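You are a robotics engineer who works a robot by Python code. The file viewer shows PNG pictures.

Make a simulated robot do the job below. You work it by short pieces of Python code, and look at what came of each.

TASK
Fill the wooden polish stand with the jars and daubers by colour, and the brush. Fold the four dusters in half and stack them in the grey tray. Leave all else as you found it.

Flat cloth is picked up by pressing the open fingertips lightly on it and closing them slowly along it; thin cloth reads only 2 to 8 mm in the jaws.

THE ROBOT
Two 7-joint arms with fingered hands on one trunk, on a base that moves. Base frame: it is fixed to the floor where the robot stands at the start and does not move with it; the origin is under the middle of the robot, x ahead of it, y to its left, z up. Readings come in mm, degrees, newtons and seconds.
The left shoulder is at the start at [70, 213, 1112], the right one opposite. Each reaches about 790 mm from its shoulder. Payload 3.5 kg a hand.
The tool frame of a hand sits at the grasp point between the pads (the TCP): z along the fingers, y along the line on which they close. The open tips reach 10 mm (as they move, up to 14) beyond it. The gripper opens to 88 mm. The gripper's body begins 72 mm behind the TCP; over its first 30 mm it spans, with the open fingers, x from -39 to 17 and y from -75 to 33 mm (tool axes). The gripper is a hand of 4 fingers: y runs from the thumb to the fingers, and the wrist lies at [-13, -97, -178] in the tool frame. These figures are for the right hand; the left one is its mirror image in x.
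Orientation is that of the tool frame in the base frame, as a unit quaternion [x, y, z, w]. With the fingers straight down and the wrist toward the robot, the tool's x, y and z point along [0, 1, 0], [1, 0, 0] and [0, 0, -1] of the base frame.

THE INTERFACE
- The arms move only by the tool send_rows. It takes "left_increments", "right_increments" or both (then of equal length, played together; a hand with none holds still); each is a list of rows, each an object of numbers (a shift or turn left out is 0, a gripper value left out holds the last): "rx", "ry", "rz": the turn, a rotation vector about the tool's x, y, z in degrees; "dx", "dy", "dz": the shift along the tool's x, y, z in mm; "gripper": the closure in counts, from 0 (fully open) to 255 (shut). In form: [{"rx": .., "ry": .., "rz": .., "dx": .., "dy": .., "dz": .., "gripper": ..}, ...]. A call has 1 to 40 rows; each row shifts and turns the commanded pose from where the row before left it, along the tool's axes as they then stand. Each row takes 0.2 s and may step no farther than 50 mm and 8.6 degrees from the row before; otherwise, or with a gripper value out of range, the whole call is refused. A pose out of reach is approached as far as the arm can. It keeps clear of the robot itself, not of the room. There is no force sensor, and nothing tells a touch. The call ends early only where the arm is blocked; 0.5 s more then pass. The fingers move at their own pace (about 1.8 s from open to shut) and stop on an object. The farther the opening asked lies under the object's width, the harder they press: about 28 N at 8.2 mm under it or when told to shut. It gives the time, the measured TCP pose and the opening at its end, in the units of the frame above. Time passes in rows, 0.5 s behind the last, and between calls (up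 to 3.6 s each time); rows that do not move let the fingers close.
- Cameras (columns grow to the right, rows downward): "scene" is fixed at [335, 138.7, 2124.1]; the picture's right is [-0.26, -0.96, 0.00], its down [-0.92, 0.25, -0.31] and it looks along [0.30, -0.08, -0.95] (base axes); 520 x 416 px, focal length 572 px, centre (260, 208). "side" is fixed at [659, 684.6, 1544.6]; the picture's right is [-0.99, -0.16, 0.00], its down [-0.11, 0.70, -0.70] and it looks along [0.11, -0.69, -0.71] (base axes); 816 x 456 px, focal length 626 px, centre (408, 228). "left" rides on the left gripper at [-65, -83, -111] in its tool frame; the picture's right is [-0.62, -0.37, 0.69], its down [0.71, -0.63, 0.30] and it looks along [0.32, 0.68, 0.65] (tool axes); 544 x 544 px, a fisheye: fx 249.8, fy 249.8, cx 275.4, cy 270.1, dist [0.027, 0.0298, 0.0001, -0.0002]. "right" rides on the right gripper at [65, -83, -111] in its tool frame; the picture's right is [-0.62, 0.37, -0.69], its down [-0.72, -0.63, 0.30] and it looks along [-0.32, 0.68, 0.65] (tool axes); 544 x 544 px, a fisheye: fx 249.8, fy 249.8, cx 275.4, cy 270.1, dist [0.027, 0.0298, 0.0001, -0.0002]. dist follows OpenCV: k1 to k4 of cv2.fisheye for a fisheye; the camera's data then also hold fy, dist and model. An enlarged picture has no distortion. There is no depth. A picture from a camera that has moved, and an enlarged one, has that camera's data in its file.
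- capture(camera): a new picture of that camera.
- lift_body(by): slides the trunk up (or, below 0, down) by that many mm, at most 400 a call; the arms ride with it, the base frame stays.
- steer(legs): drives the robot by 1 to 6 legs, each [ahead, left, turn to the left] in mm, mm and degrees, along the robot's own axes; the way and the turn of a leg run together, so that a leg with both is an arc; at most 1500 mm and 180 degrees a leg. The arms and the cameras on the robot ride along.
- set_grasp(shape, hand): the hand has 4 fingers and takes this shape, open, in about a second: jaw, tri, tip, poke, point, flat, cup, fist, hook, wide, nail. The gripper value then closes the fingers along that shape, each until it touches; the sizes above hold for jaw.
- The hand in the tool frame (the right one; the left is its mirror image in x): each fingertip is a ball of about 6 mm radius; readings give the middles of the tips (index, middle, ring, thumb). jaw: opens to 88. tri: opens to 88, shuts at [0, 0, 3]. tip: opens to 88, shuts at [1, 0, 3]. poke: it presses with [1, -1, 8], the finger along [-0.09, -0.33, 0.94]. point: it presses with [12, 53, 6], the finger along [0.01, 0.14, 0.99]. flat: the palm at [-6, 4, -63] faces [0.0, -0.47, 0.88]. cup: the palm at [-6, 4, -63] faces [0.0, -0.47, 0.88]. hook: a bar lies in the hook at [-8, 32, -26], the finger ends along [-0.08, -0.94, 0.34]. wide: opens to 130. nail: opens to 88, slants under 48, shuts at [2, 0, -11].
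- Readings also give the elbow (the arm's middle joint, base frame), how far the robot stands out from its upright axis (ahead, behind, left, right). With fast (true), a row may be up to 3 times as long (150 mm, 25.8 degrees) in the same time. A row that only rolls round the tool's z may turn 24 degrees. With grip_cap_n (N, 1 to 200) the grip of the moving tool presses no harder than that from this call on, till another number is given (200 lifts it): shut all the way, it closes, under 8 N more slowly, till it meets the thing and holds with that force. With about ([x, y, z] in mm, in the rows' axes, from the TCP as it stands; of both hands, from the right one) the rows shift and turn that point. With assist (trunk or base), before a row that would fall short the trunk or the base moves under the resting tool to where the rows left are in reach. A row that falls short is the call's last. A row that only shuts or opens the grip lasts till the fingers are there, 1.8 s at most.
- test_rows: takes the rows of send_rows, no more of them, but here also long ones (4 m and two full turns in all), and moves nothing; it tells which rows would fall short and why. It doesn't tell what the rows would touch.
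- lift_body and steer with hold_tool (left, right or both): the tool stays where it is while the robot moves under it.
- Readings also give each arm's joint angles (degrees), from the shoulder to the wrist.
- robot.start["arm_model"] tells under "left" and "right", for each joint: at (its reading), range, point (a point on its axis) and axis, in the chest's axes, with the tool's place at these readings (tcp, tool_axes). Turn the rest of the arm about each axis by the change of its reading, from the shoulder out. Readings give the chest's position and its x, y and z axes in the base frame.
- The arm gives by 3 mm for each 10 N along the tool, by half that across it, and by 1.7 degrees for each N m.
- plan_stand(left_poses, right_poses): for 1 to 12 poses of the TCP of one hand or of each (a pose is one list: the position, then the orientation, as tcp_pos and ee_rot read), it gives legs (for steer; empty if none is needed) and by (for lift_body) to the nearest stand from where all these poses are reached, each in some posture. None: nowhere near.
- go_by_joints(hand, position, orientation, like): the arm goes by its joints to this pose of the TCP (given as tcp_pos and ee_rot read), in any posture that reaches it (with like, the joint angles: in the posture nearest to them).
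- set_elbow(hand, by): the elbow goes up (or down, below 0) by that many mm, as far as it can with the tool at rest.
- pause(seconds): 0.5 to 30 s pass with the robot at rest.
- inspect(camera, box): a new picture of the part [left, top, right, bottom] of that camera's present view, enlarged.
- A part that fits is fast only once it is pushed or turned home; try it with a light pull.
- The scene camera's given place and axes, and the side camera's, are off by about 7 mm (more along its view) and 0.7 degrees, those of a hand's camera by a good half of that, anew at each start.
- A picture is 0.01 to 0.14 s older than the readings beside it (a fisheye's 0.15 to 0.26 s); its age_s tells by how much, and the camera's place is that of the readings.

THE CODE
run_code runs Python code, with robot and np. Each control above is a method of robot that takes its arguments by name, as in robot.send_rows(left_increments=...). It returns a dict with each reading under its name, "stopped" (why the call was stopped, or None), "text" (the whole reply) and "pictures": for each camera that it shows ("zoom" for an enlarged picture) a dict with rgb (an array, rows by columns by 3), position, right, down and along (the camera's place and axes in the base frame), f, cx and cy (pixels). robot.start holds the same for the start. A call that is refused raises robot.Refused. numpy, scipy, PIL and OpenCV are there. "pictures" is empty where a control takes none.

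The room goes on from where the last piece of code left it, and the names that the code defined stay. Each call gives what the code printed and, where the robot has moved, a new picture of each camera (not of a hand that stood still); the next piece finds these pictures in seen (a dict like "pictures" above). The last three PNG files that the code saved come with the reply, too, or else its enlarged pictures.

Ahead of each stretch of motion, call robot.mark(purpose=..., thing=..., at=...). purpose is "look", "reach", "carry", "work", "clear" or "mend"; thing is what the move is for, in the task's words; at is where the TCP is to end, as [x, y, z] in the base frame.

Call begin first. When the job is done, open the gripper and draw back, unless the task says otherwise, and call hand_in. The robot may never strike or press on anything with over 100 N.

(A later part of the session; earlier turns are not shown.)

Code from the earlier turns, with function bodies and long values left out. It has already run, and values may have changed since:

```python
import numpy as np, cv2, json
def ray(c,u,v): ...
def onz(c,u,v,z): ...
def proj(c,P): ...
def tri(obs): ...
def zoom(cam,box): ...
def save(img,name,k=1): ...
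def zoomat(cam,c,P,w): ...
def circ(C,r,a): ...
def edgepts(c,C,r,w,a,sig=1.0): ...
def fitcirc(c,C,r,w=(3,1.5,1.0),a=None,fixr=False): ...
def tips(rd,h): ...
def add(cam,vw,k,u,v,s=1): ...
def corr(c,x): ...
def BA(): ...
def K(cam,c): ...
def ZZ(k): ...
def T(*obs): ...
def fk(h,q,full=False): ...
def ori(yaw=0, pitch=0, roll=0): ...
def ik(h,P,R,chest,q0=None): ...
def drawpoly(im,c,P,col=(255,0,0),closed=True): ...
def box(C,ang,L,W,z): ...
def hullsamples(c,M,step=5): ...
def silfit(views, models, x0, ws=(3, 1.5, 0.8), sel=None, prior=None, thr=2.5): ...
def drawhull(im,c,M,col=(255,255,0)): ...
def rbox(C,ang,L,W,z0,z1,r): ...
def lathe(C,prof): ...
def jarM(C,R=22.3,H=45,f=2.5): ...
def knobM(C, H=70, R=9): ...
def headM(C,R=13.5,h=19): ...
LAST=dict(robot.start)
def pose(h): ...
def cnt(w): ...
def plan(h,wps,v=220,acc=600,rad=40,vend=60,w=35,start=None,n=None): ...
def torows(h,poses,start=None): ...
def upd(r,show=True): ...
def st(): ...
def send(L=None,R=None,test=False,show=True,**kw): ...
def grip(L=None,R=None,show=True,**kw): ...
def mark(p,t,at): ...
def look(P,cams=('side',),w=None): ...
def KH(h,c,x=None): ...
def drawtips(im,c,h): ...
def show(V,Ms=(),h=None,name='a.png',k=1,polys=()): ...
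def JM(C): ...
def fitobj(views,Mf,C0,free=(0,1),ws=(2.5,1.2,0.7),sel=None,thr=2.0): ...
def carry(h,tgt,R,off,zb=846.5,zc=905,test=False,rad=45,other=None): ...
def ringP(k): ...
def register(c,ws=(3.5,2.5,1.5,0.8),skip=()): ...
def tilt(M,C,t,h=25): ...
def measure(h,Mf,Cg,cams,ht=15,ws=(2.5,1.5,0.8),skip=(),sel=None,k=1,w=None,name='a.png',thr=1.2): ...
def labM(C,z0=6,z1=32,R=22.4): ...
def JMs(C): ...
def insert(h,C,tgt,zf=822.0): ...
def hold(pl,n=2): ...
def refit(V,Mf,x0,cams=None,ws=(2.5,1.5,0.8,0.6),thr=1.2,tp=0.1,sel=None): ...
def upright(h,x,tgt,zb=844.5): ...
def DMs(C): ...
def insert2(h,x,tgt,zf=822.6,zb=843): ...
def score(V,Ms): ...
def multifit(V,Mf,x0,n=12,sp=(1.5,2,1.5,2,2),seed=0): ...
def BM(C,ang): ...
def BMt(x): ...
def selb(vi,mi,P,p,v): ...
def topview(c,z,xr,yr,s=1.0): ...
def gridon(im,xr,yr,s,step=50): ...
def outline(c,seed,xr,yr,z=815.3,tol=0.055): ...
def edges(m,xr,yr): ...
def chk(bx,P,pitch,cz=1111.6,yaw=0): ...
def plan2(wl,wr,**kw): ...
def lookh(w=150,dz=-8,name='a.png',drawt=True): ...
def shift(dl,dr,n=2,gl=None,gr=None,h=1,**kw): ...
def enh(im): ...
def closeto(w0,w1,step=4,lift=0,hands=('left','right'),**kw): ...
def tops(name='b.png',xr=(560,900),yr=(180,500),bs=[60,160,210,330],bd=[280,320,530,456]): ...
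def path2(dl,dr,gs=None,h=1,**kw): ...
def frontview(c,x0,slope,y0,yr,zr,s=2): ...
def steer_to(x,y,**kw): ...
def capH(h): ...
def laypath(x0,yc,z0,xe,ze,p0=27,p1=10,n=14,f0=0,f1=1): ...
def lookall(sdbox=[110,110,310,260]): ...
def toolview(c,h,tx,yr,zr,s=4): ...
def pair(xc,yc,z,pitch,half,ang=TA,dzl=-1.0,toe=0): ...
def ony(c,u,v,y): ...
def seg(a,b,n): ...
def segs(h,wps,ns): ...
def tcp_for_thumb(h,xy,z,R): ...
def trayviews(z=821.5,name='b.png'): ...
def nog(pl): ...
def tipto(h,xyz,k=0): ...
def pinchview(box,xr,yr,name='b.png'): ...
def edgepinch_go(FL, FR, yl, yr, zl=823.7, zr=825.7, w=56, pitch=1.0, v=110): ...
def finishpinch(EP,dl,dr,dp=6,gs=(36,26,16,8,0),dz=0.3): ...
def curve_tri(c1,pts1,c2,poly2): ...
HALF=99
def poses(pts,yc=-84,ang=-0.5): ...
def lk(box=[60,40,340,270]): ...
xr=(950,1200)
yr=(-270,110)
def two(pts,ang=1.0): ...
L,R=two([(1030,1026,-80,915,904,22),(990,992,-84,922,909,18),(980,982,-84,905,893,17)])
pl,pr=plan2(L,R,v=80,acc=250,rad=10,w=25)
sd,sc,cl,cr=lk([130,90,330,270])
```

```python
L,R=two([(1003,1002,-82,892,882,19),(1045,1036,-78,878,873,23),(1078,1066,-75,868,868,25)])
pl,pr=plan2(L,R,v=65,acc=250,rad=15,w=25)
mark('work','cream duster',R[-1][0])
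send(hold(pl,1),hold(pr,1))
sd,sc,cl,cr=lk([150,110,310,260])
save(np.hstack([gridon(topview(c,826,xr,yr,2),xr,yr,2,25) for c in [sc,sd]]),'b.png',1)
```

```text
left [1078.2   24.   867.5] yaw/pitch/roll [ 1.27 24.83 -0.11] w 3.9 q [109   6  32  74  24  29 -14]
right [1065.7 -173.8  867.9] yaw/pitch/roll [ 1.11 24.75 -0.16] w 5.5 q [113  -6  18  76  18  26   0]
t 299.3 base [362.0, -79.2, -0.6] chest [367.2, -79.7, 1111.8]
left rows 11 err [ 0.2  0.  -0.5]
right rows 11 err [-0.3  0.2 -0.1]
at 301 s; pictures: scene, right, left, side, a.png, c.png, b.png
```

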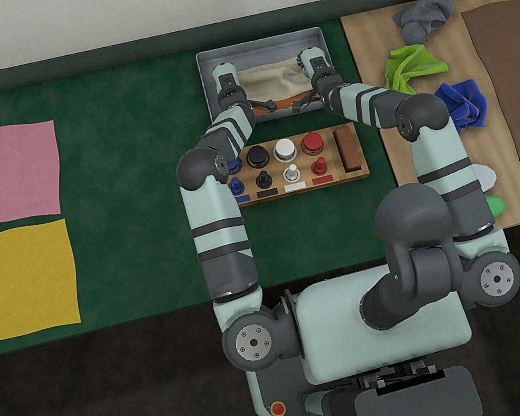

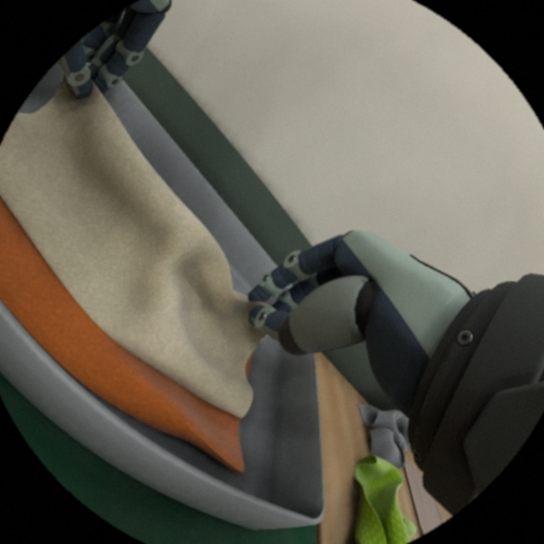

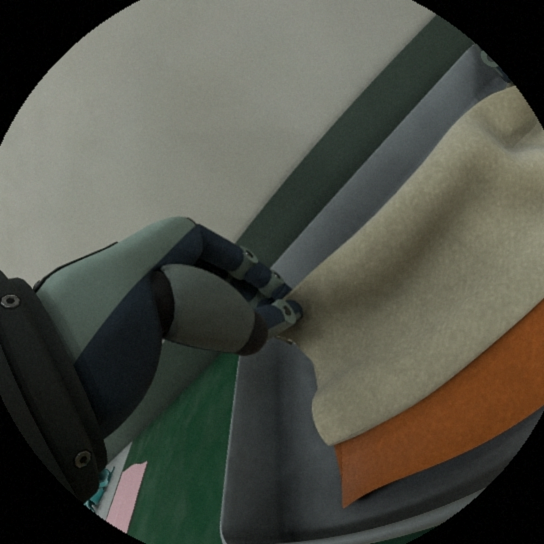

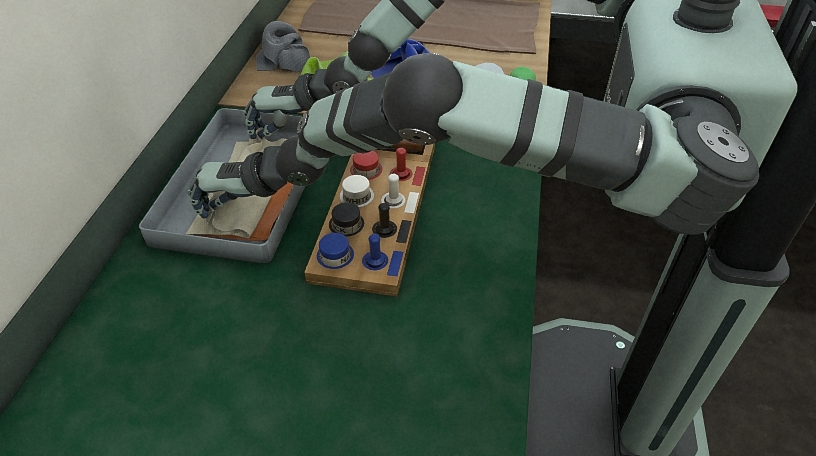

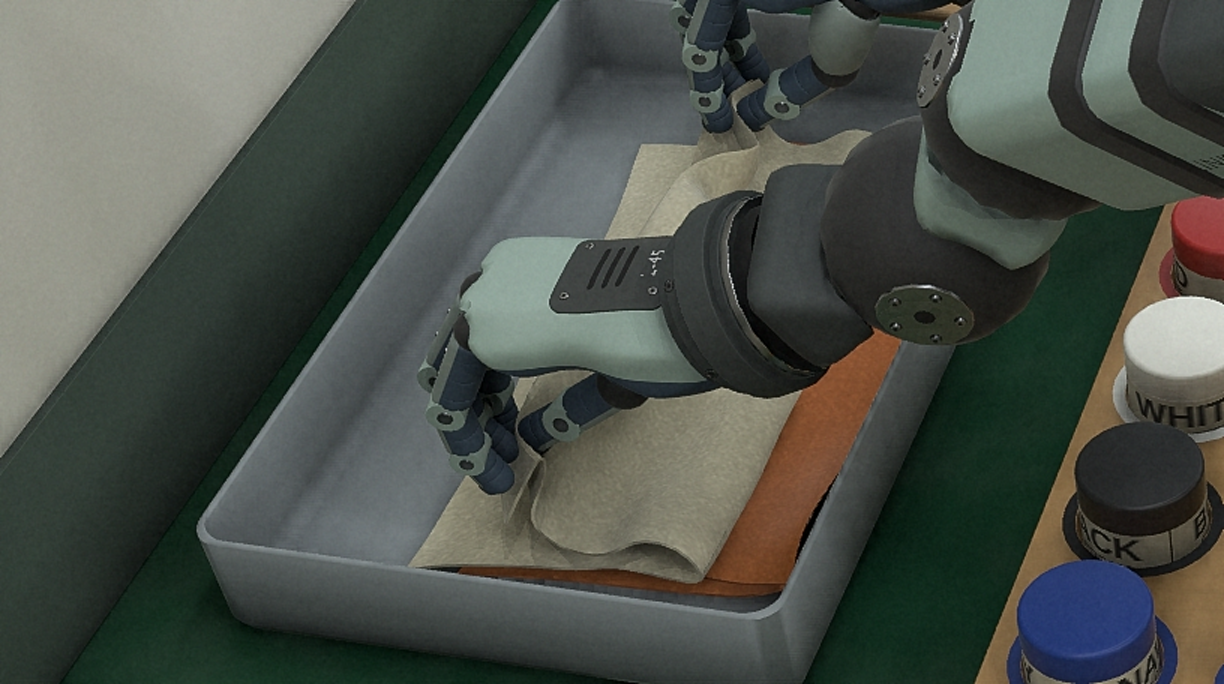

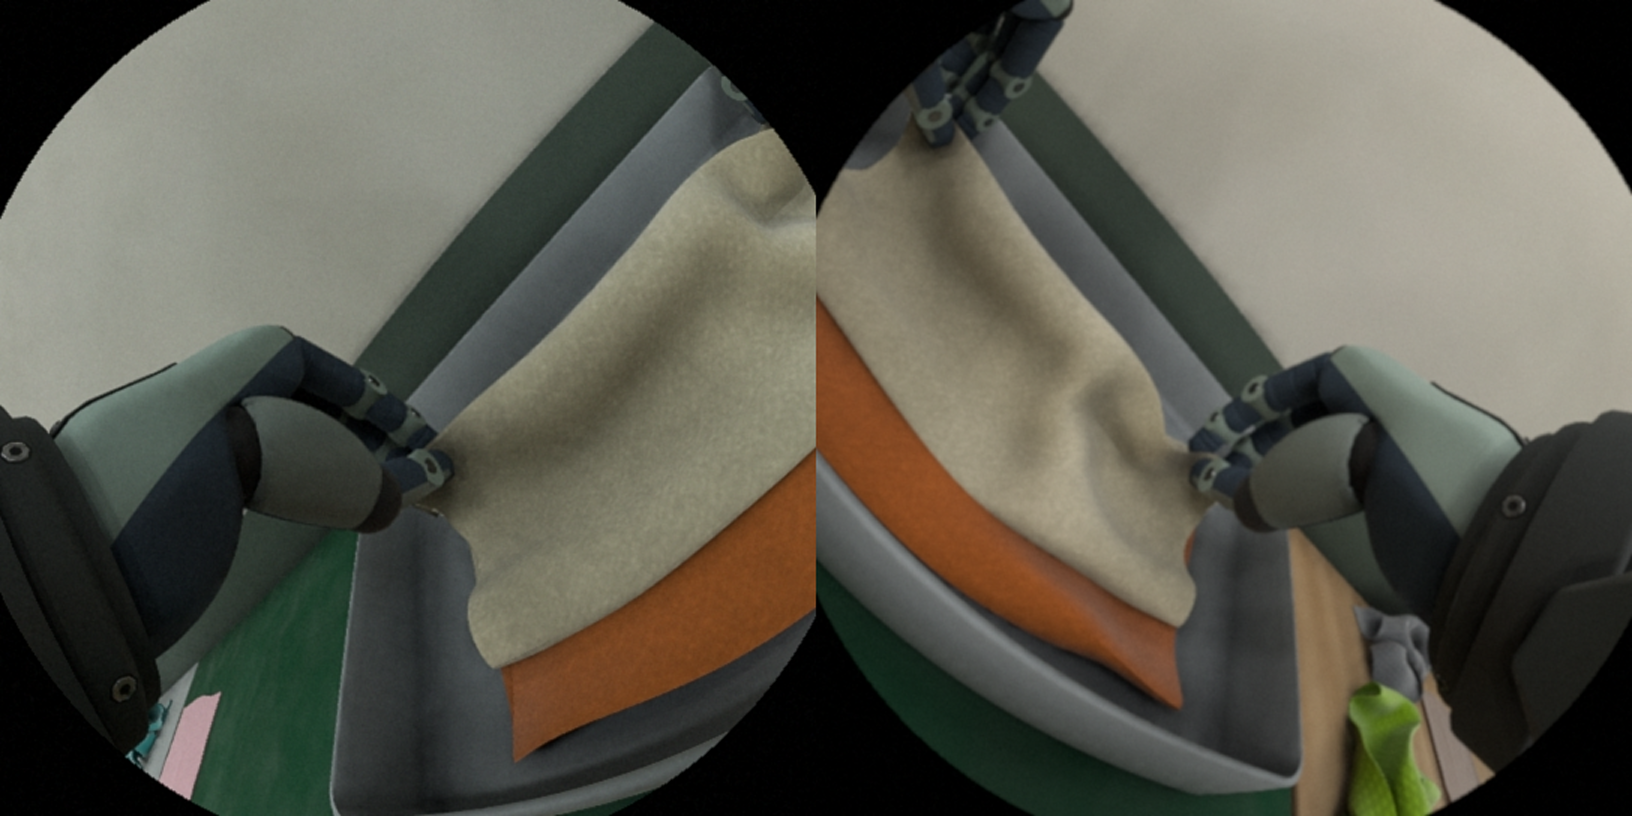

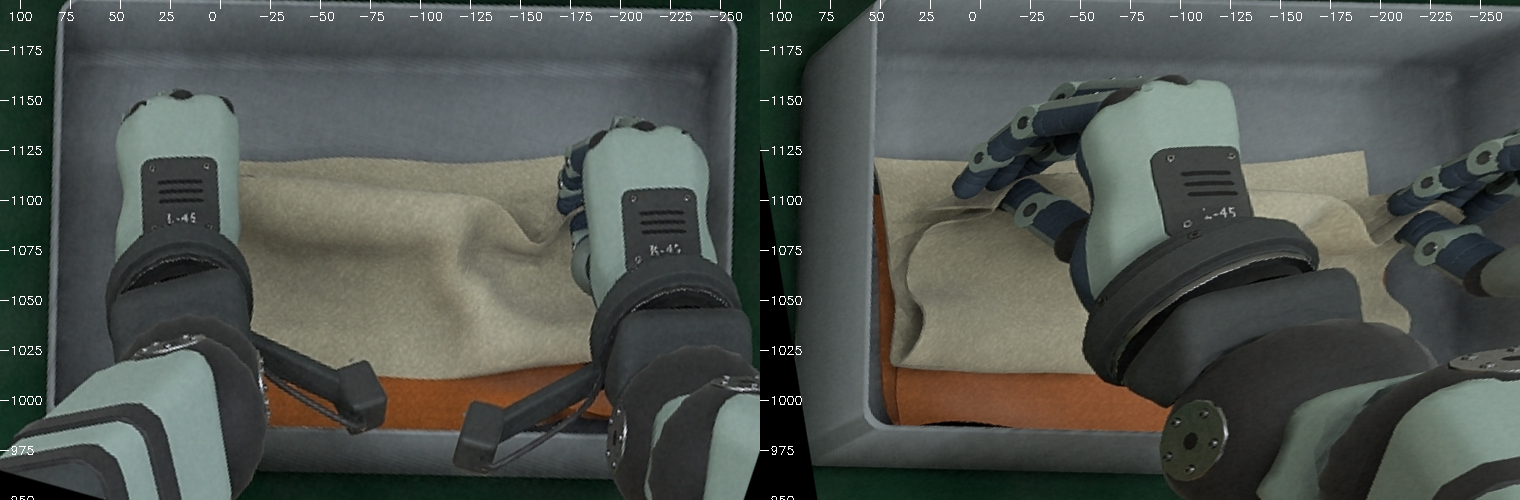

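```python
sd2=K('side',zoom('side',[180,195,270,250]));save(sd2,'a.png',1.7)
zl=KH('left',zoom('left',[250,310,400,470]));zr=KH('right',zoom('right',[170,300,310,450]))
save(np.hstack([zl['rgb'],zr['rgb']]),'c.png',1.5)
```

```text
at 305 s; pictures: a.png, c.png
```

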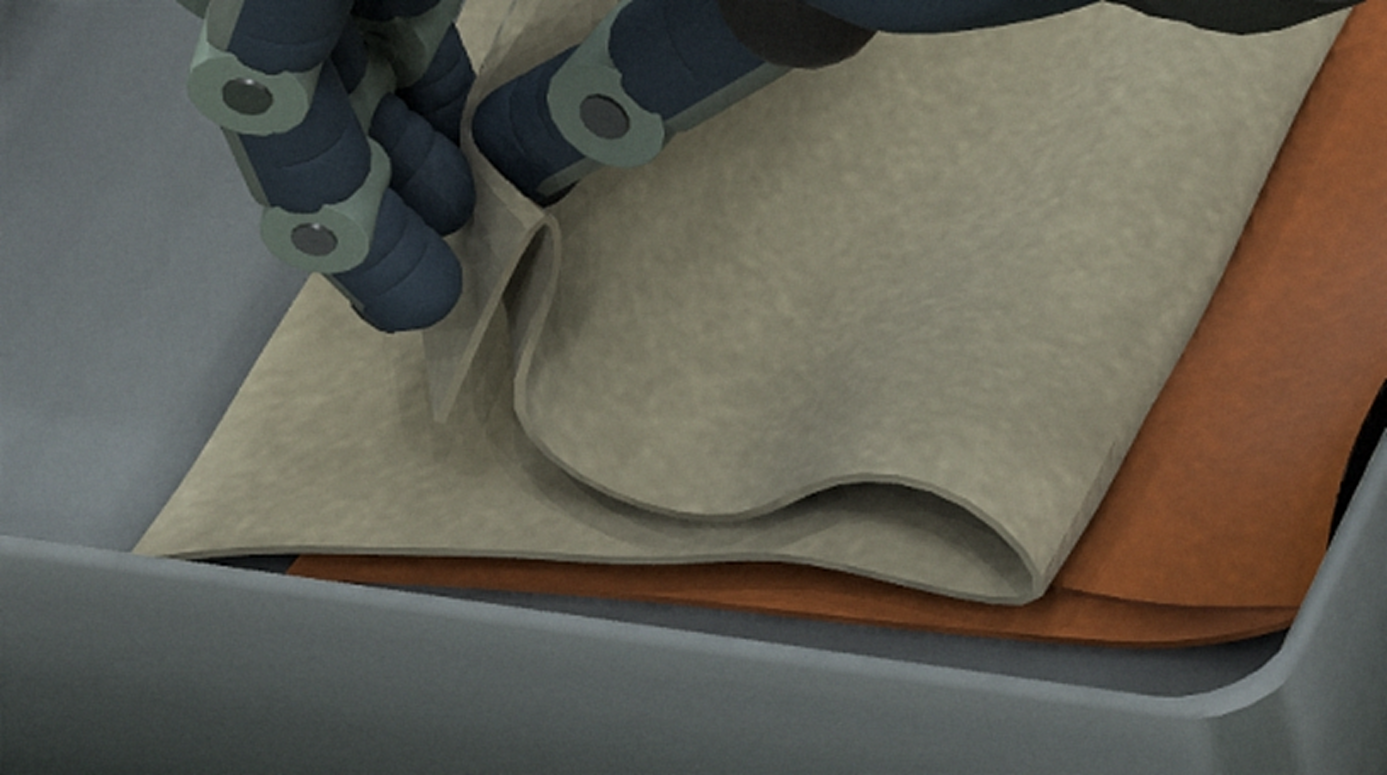

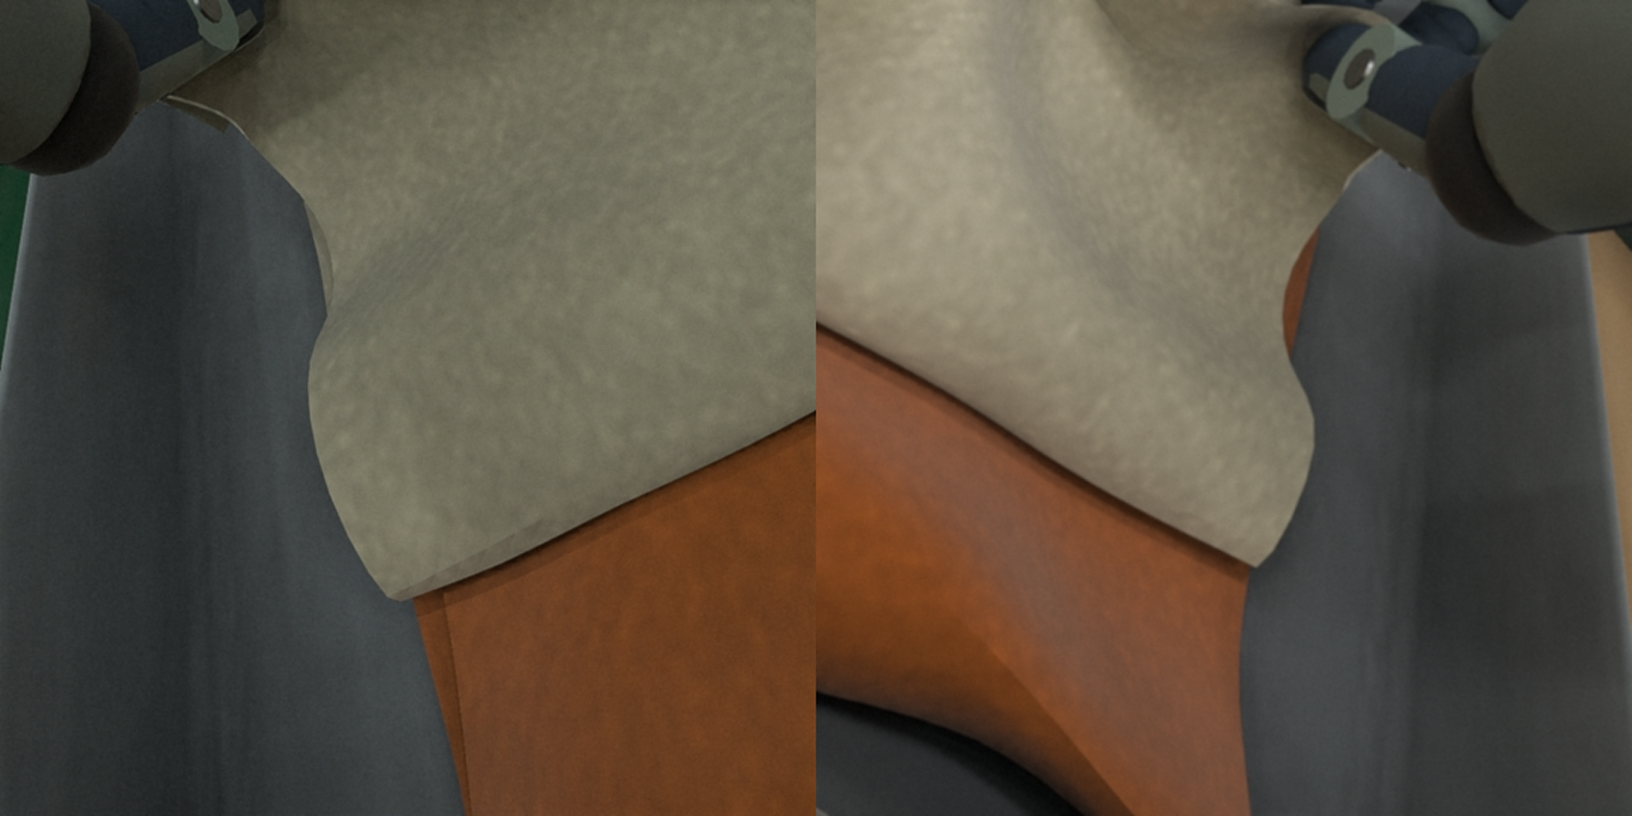

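```python
import inspect as _i
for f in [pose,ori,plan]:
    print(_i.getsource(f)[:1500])
st()
sd,sc,cl,cr=lk([130,80,360,280])
```

```text
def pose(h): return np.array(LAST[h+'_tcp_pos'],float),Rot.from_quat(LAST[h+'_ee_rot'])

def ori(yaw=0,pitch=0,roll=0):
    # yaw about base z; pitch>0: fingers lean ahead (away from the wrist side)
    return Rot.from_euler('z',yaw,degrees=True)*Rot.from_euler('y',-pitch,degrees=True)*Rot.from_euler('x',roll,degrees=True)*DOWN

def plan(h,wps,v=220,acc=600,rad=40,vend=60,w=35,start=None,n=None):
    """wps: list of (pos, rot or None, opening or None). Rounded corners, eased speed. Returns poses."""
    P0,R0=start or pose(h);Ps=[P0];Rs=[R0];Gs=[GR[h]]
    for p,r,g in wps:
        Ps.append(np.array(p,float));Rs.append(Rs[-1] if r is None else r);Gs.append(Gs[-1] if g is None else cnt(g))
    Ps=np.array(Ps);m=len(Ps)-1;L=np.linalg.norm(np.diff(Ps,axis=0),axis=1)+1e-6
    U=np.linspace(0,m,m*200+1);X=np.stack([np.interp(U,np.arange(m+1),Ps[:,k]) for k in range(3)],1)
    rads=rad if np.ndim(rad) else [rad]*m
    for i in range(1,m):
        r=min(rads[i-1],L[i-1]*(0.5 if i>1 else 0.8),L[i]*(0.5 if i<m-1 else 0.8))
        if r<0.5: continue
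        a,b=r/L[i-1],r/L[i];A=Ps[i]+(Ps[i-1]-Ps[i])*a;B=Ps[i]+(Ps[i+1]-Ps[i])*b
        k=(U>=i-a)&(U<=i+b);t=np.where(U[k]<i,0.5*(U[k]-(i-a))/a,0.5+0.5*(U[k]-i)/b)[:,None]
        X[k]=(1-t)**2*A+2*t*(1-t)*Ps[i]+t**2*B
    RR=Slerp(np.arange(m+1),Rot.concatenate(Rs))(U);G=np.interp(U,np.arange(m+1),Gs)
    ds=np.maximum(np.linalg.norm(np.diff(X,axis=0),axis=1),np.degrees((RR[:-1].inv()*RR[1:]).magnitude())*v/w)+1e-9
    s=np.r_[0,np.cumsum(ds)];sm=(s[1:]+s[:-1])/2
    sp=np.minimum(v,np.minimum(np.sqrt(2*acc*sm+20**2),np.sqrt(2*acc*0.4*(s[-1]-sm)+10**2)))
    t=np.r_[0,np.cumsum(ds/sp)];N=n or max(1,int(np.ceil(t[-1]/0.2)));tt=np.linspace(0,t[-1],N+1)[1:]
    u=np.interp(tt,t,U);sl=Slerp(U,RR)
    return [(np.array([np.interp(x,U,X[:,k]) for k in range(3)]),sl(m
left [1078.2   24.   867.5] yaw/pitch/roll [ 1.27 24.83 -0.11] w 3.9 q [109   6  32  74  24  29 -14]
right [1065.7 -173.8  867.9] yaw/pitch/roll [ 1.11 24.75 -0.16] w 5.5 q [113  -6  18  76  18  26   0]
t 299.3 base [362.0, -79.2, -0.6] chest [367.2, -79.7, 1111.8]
at 310 s; pictures: a.png, b.png, c.png
```

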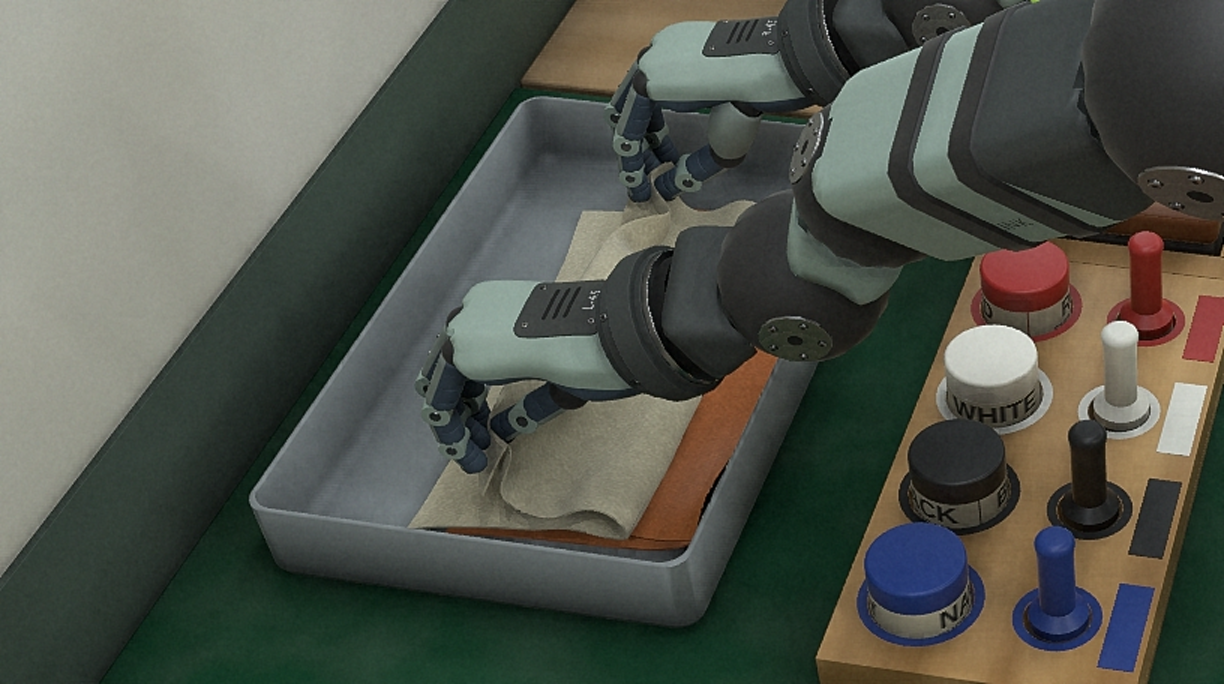

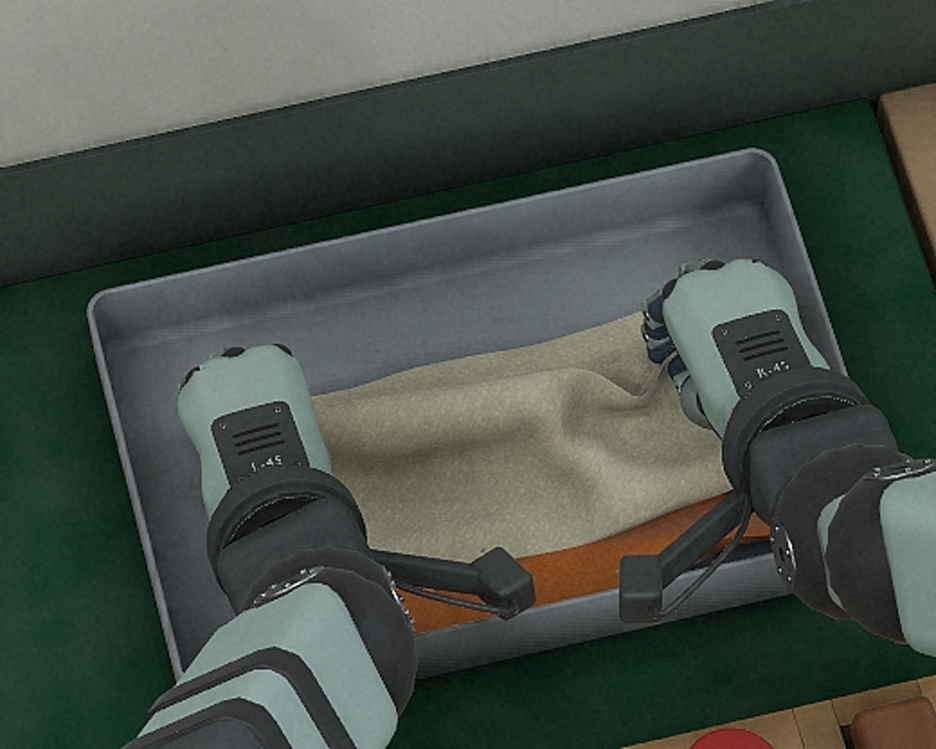

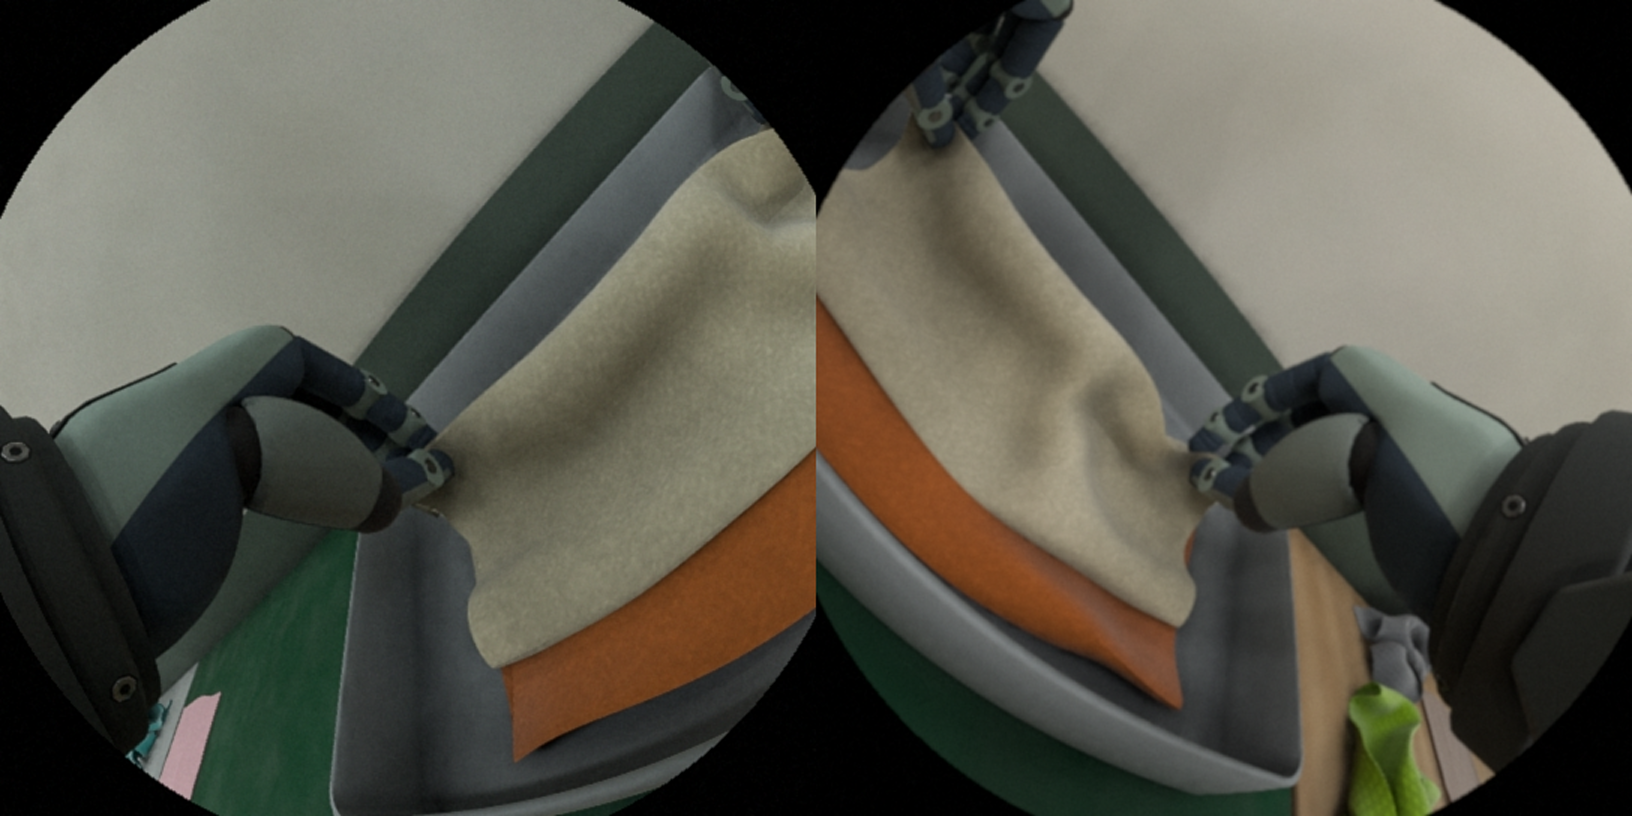

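```python
a=K('side',zoom('side',[195,185,275,250]));b=K('side',zoom('side',[235,110,315,175]))
save(np.hstack([a['rgb'],b['rgb']]),'a.png',1.5);print(a['rgb'].shape)
V=lookh(w=130,dz=-15,name='b.png',drawt=False)
print({k:v for k,v in LAST.items() if 'elbow' in k})
```

```text
(456, 816, 3)
{'left_elbow': [723.2, 140.9, 1184.0], 'right_elbow': [710.3, -259.9, 1202.9]}
at 315 s; pictures: b.png
```

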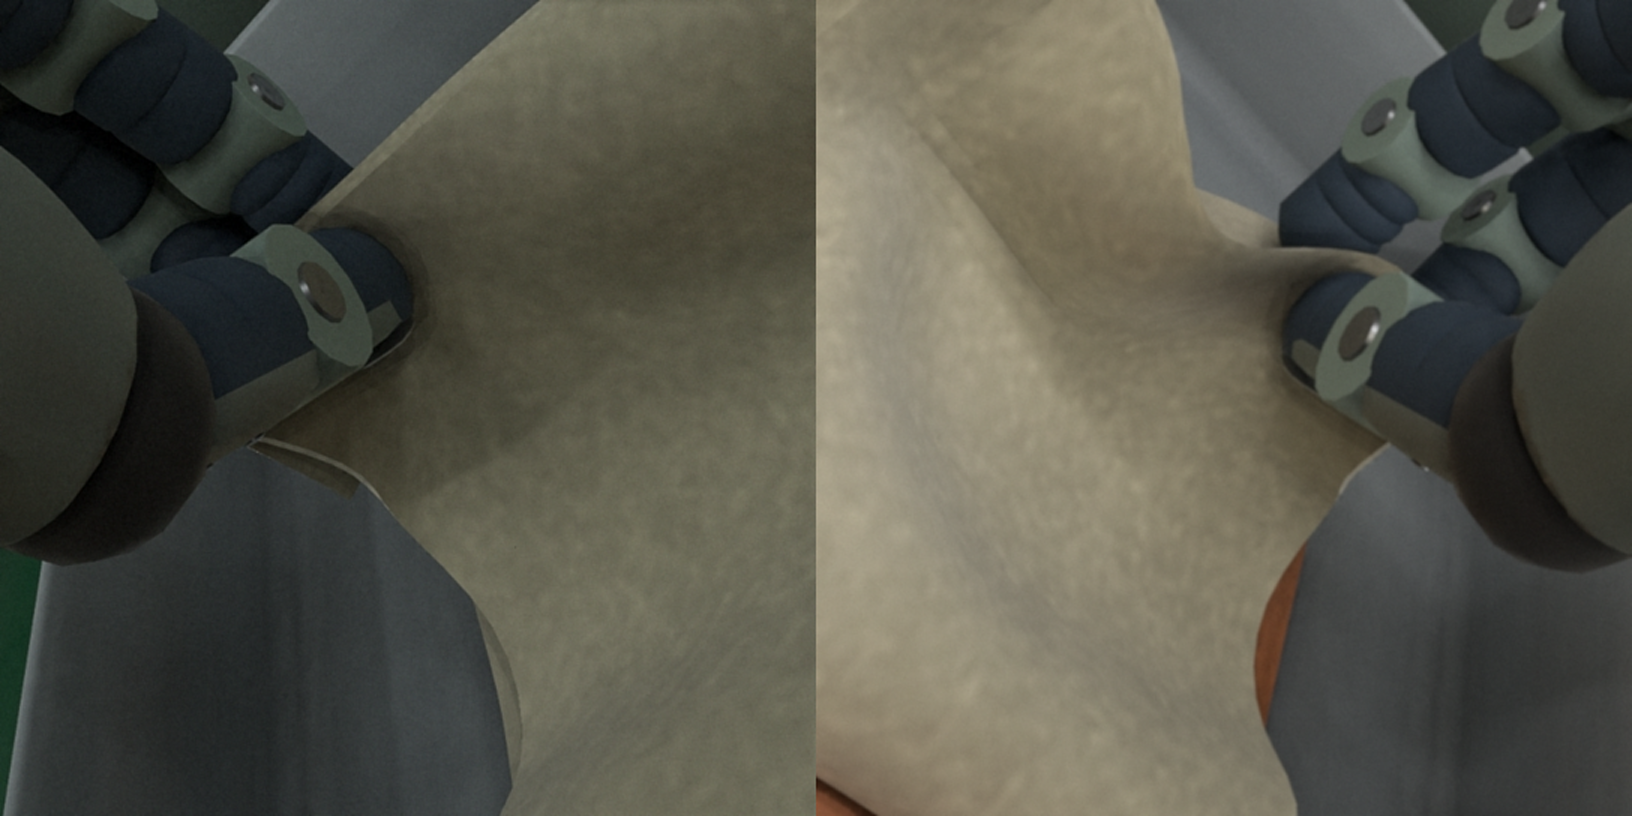

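```python
save(np.vstack([a['rgb'],b['rgb']]),'a.png',1.4)
```

```text
at 315 s; pictures: a.png
```

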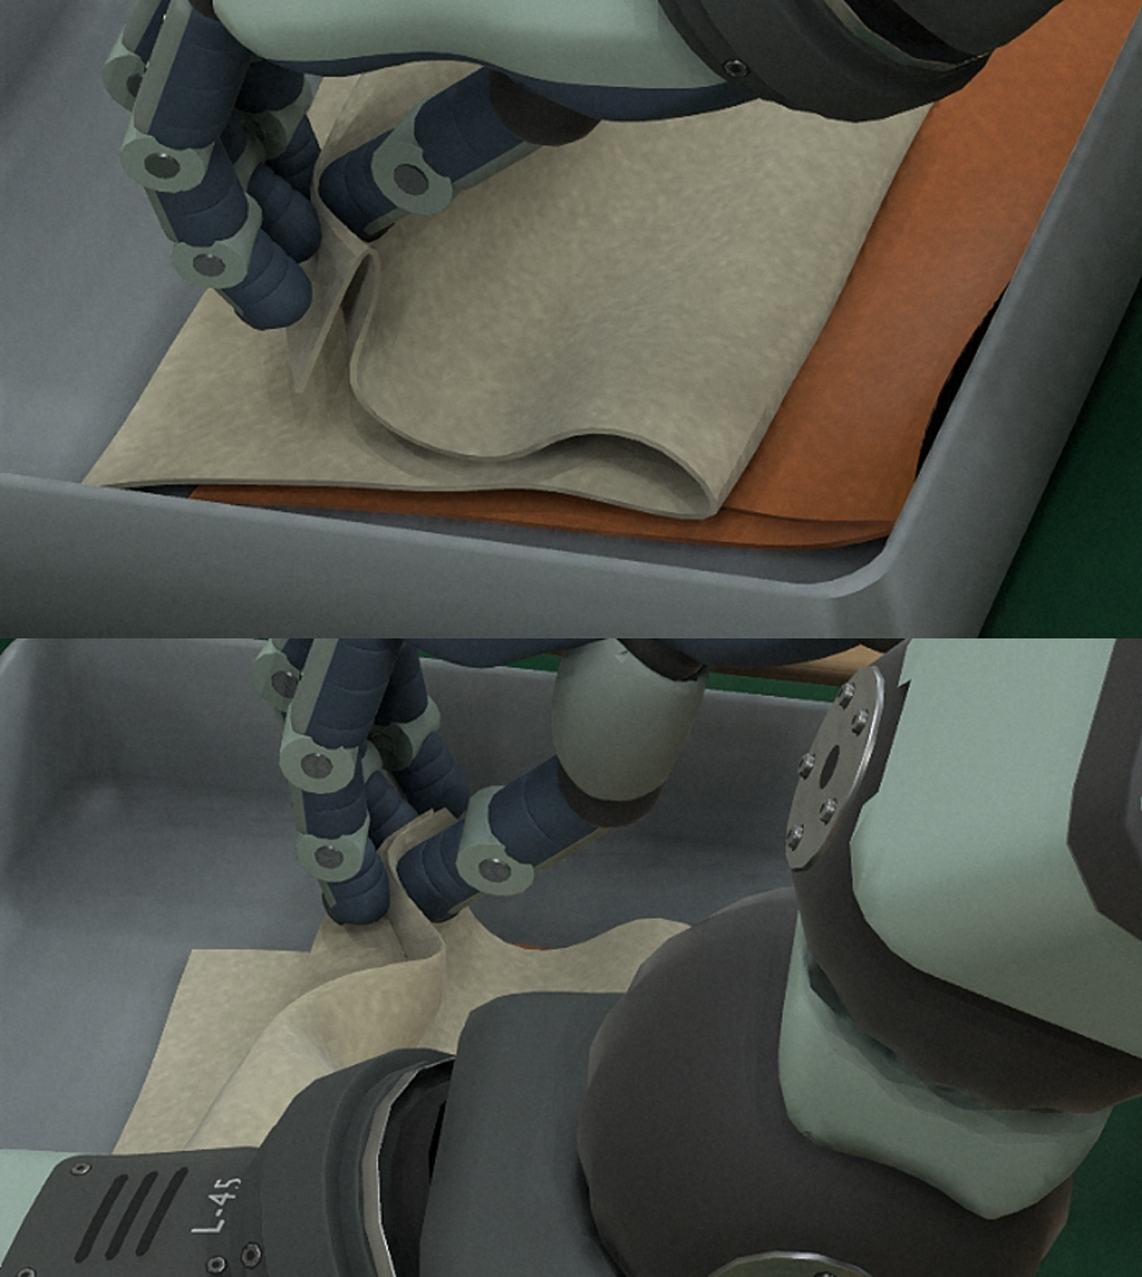

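```python
mark('work','cream duster',[1089,24,861])
out={}
for h,dx in(('left',11),('right',11)):
    P,R=pose(h);R2=ori(1,28)
    A=P+[dx,0,-6]
    out[h[0].upper()]=hold(segs(h,[(A,R2,None)],[3]),1)
send(**out,grip_cap_n=20,show=False)
mark('clear','cream duster',[1085,24,915])
out={}
for h in('left','right'):
    P,R=pose(h)
    out[h[0].upper()]=hold(segs(h,[(P+[1,0,1],None,20),(P+[2,0,6],None,42),(P+[0,0,25],None,56),(P+[-6,0,54],ori(1,24),56)],[2,2,1,2]),1)
send(**out)
sd,sc,cl,cr=lk([130,100,340,270])
```

```text
left [1083.6   24.2  915.8] yaw/pitch/roll [ 0.86 23.93  0.23] w 54.6 q [115   6  33  75  26  23 -14]
right [1071.5 -174.4  915.9] yaw/pitch/roll [ 0.84 24.    0.32] w 56.4 q [120  -5  19  78  18  20  -1]
t 318.9 base [362.0, -79.2, -0.6] chest [367.5, -79.6, 1111.8]
left rows 8 err [ 0.6  0.5 -0.4]
right rows 8 err [ 0.1 -0.4 -0.4]
at 319 s; pictures: scene, right, left, side, a.png, b.png, c.png
```

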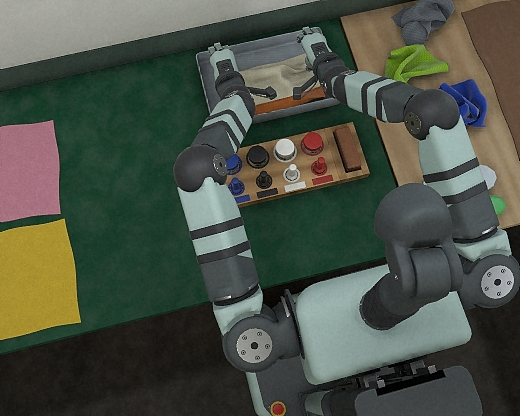

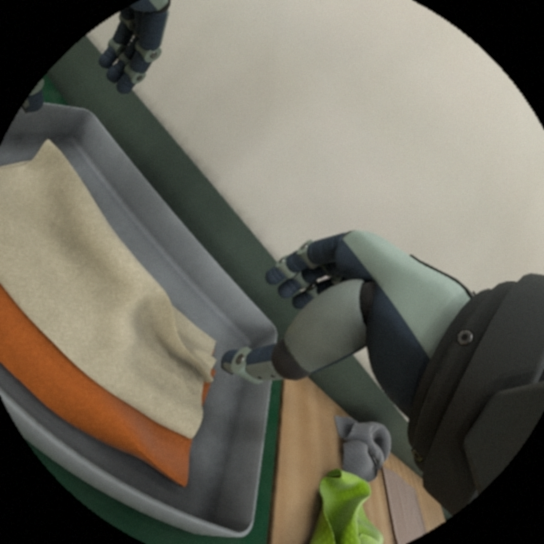

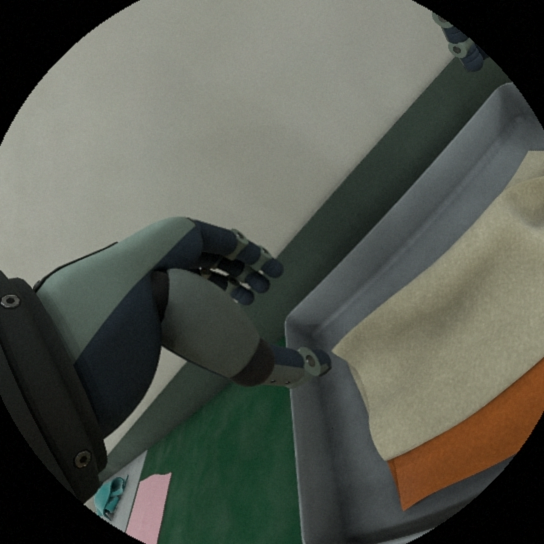

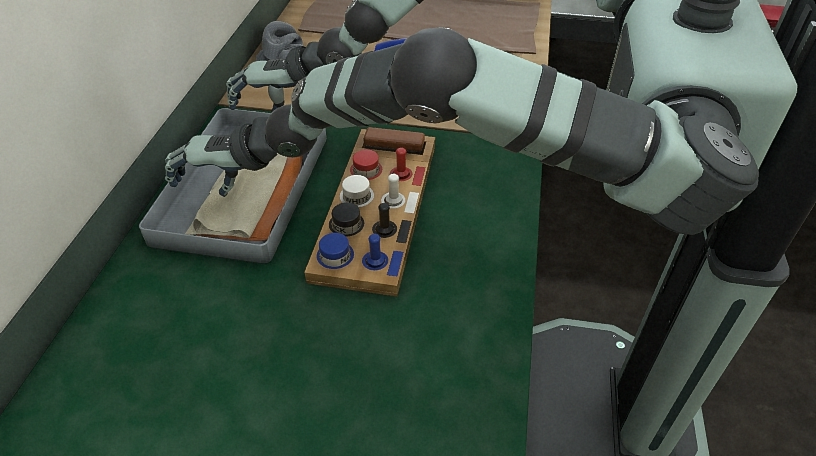

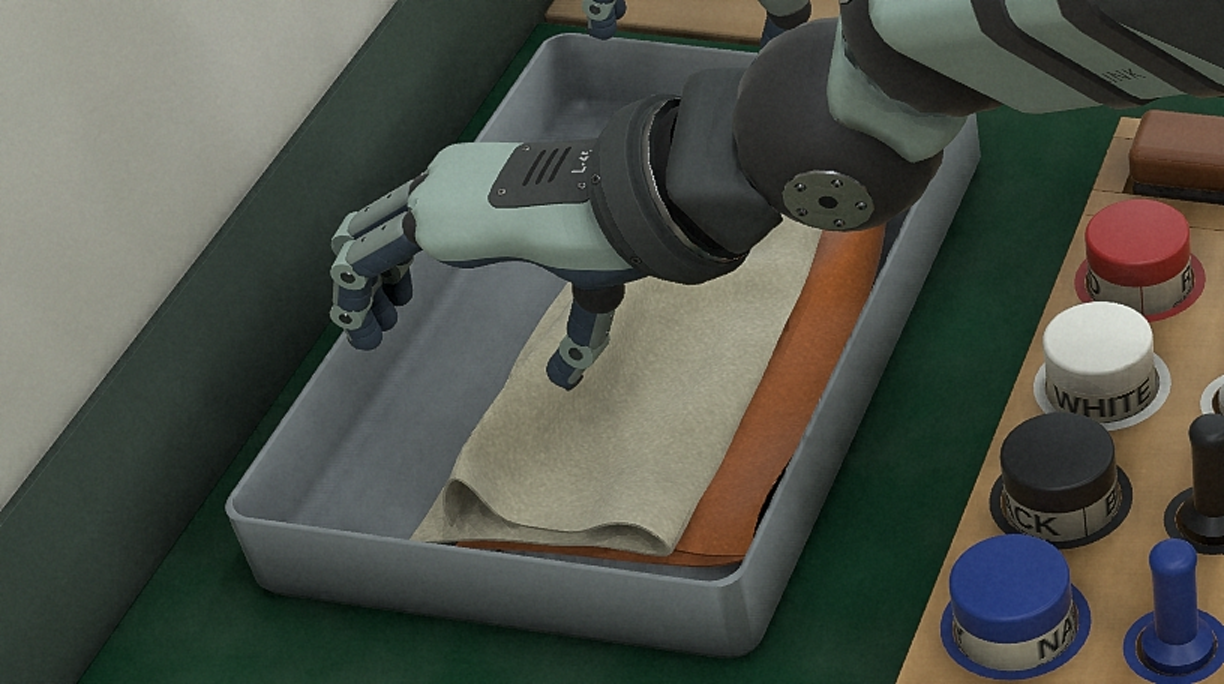

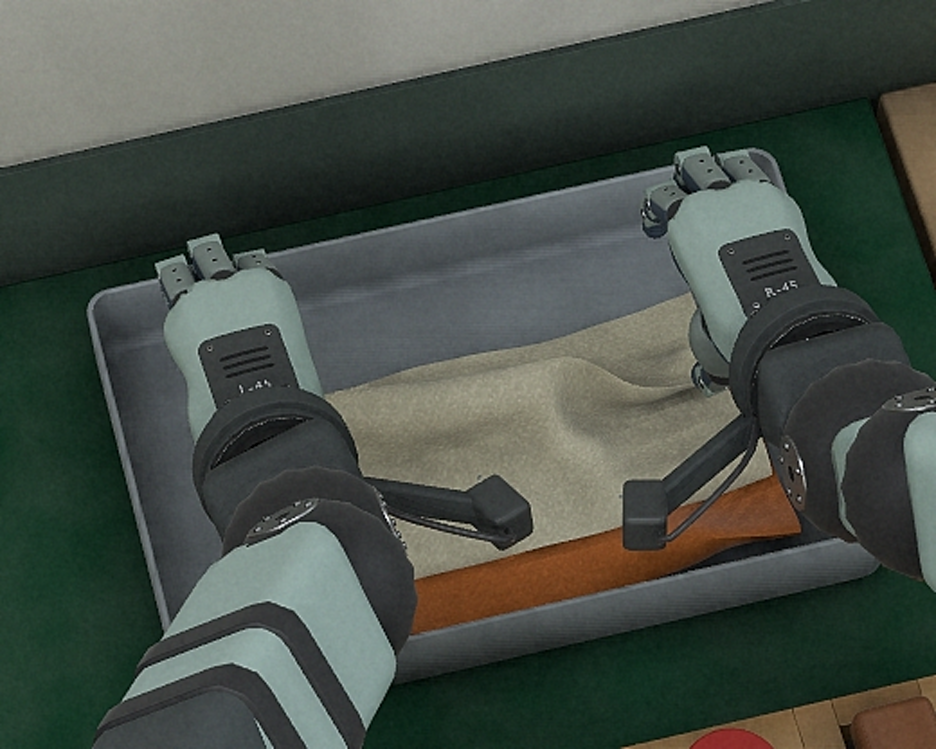

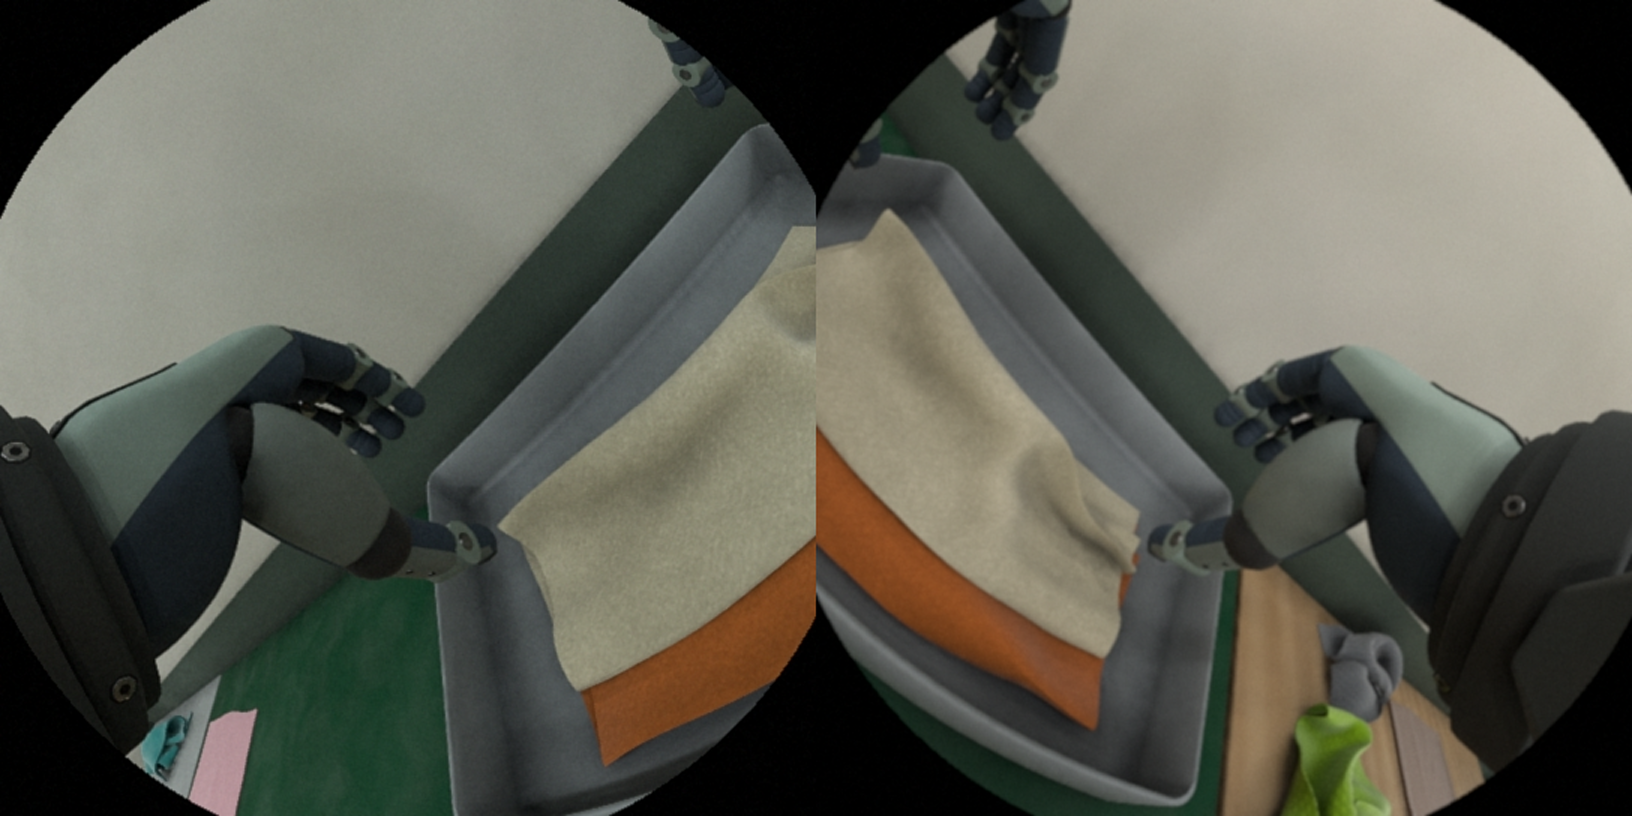

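```python
a=K('side',zoom('side',[178,195,268,246]));save(a,'a.png',1.5)
V={'left':look(np.array([1090,20,835]),('left',),w={'left':130})['left'],'right':look(np.array([1085,-170,835]),('right',),w={'right':130})['right']}
save(np.hstack([V['left']['rgb'],V['right']['rgb']]),'c.png',1.5)
sd,sc,cl,cr=trayviews(830)
```

```text
at 319 s; pictures: a.png, c.png, b.png
```

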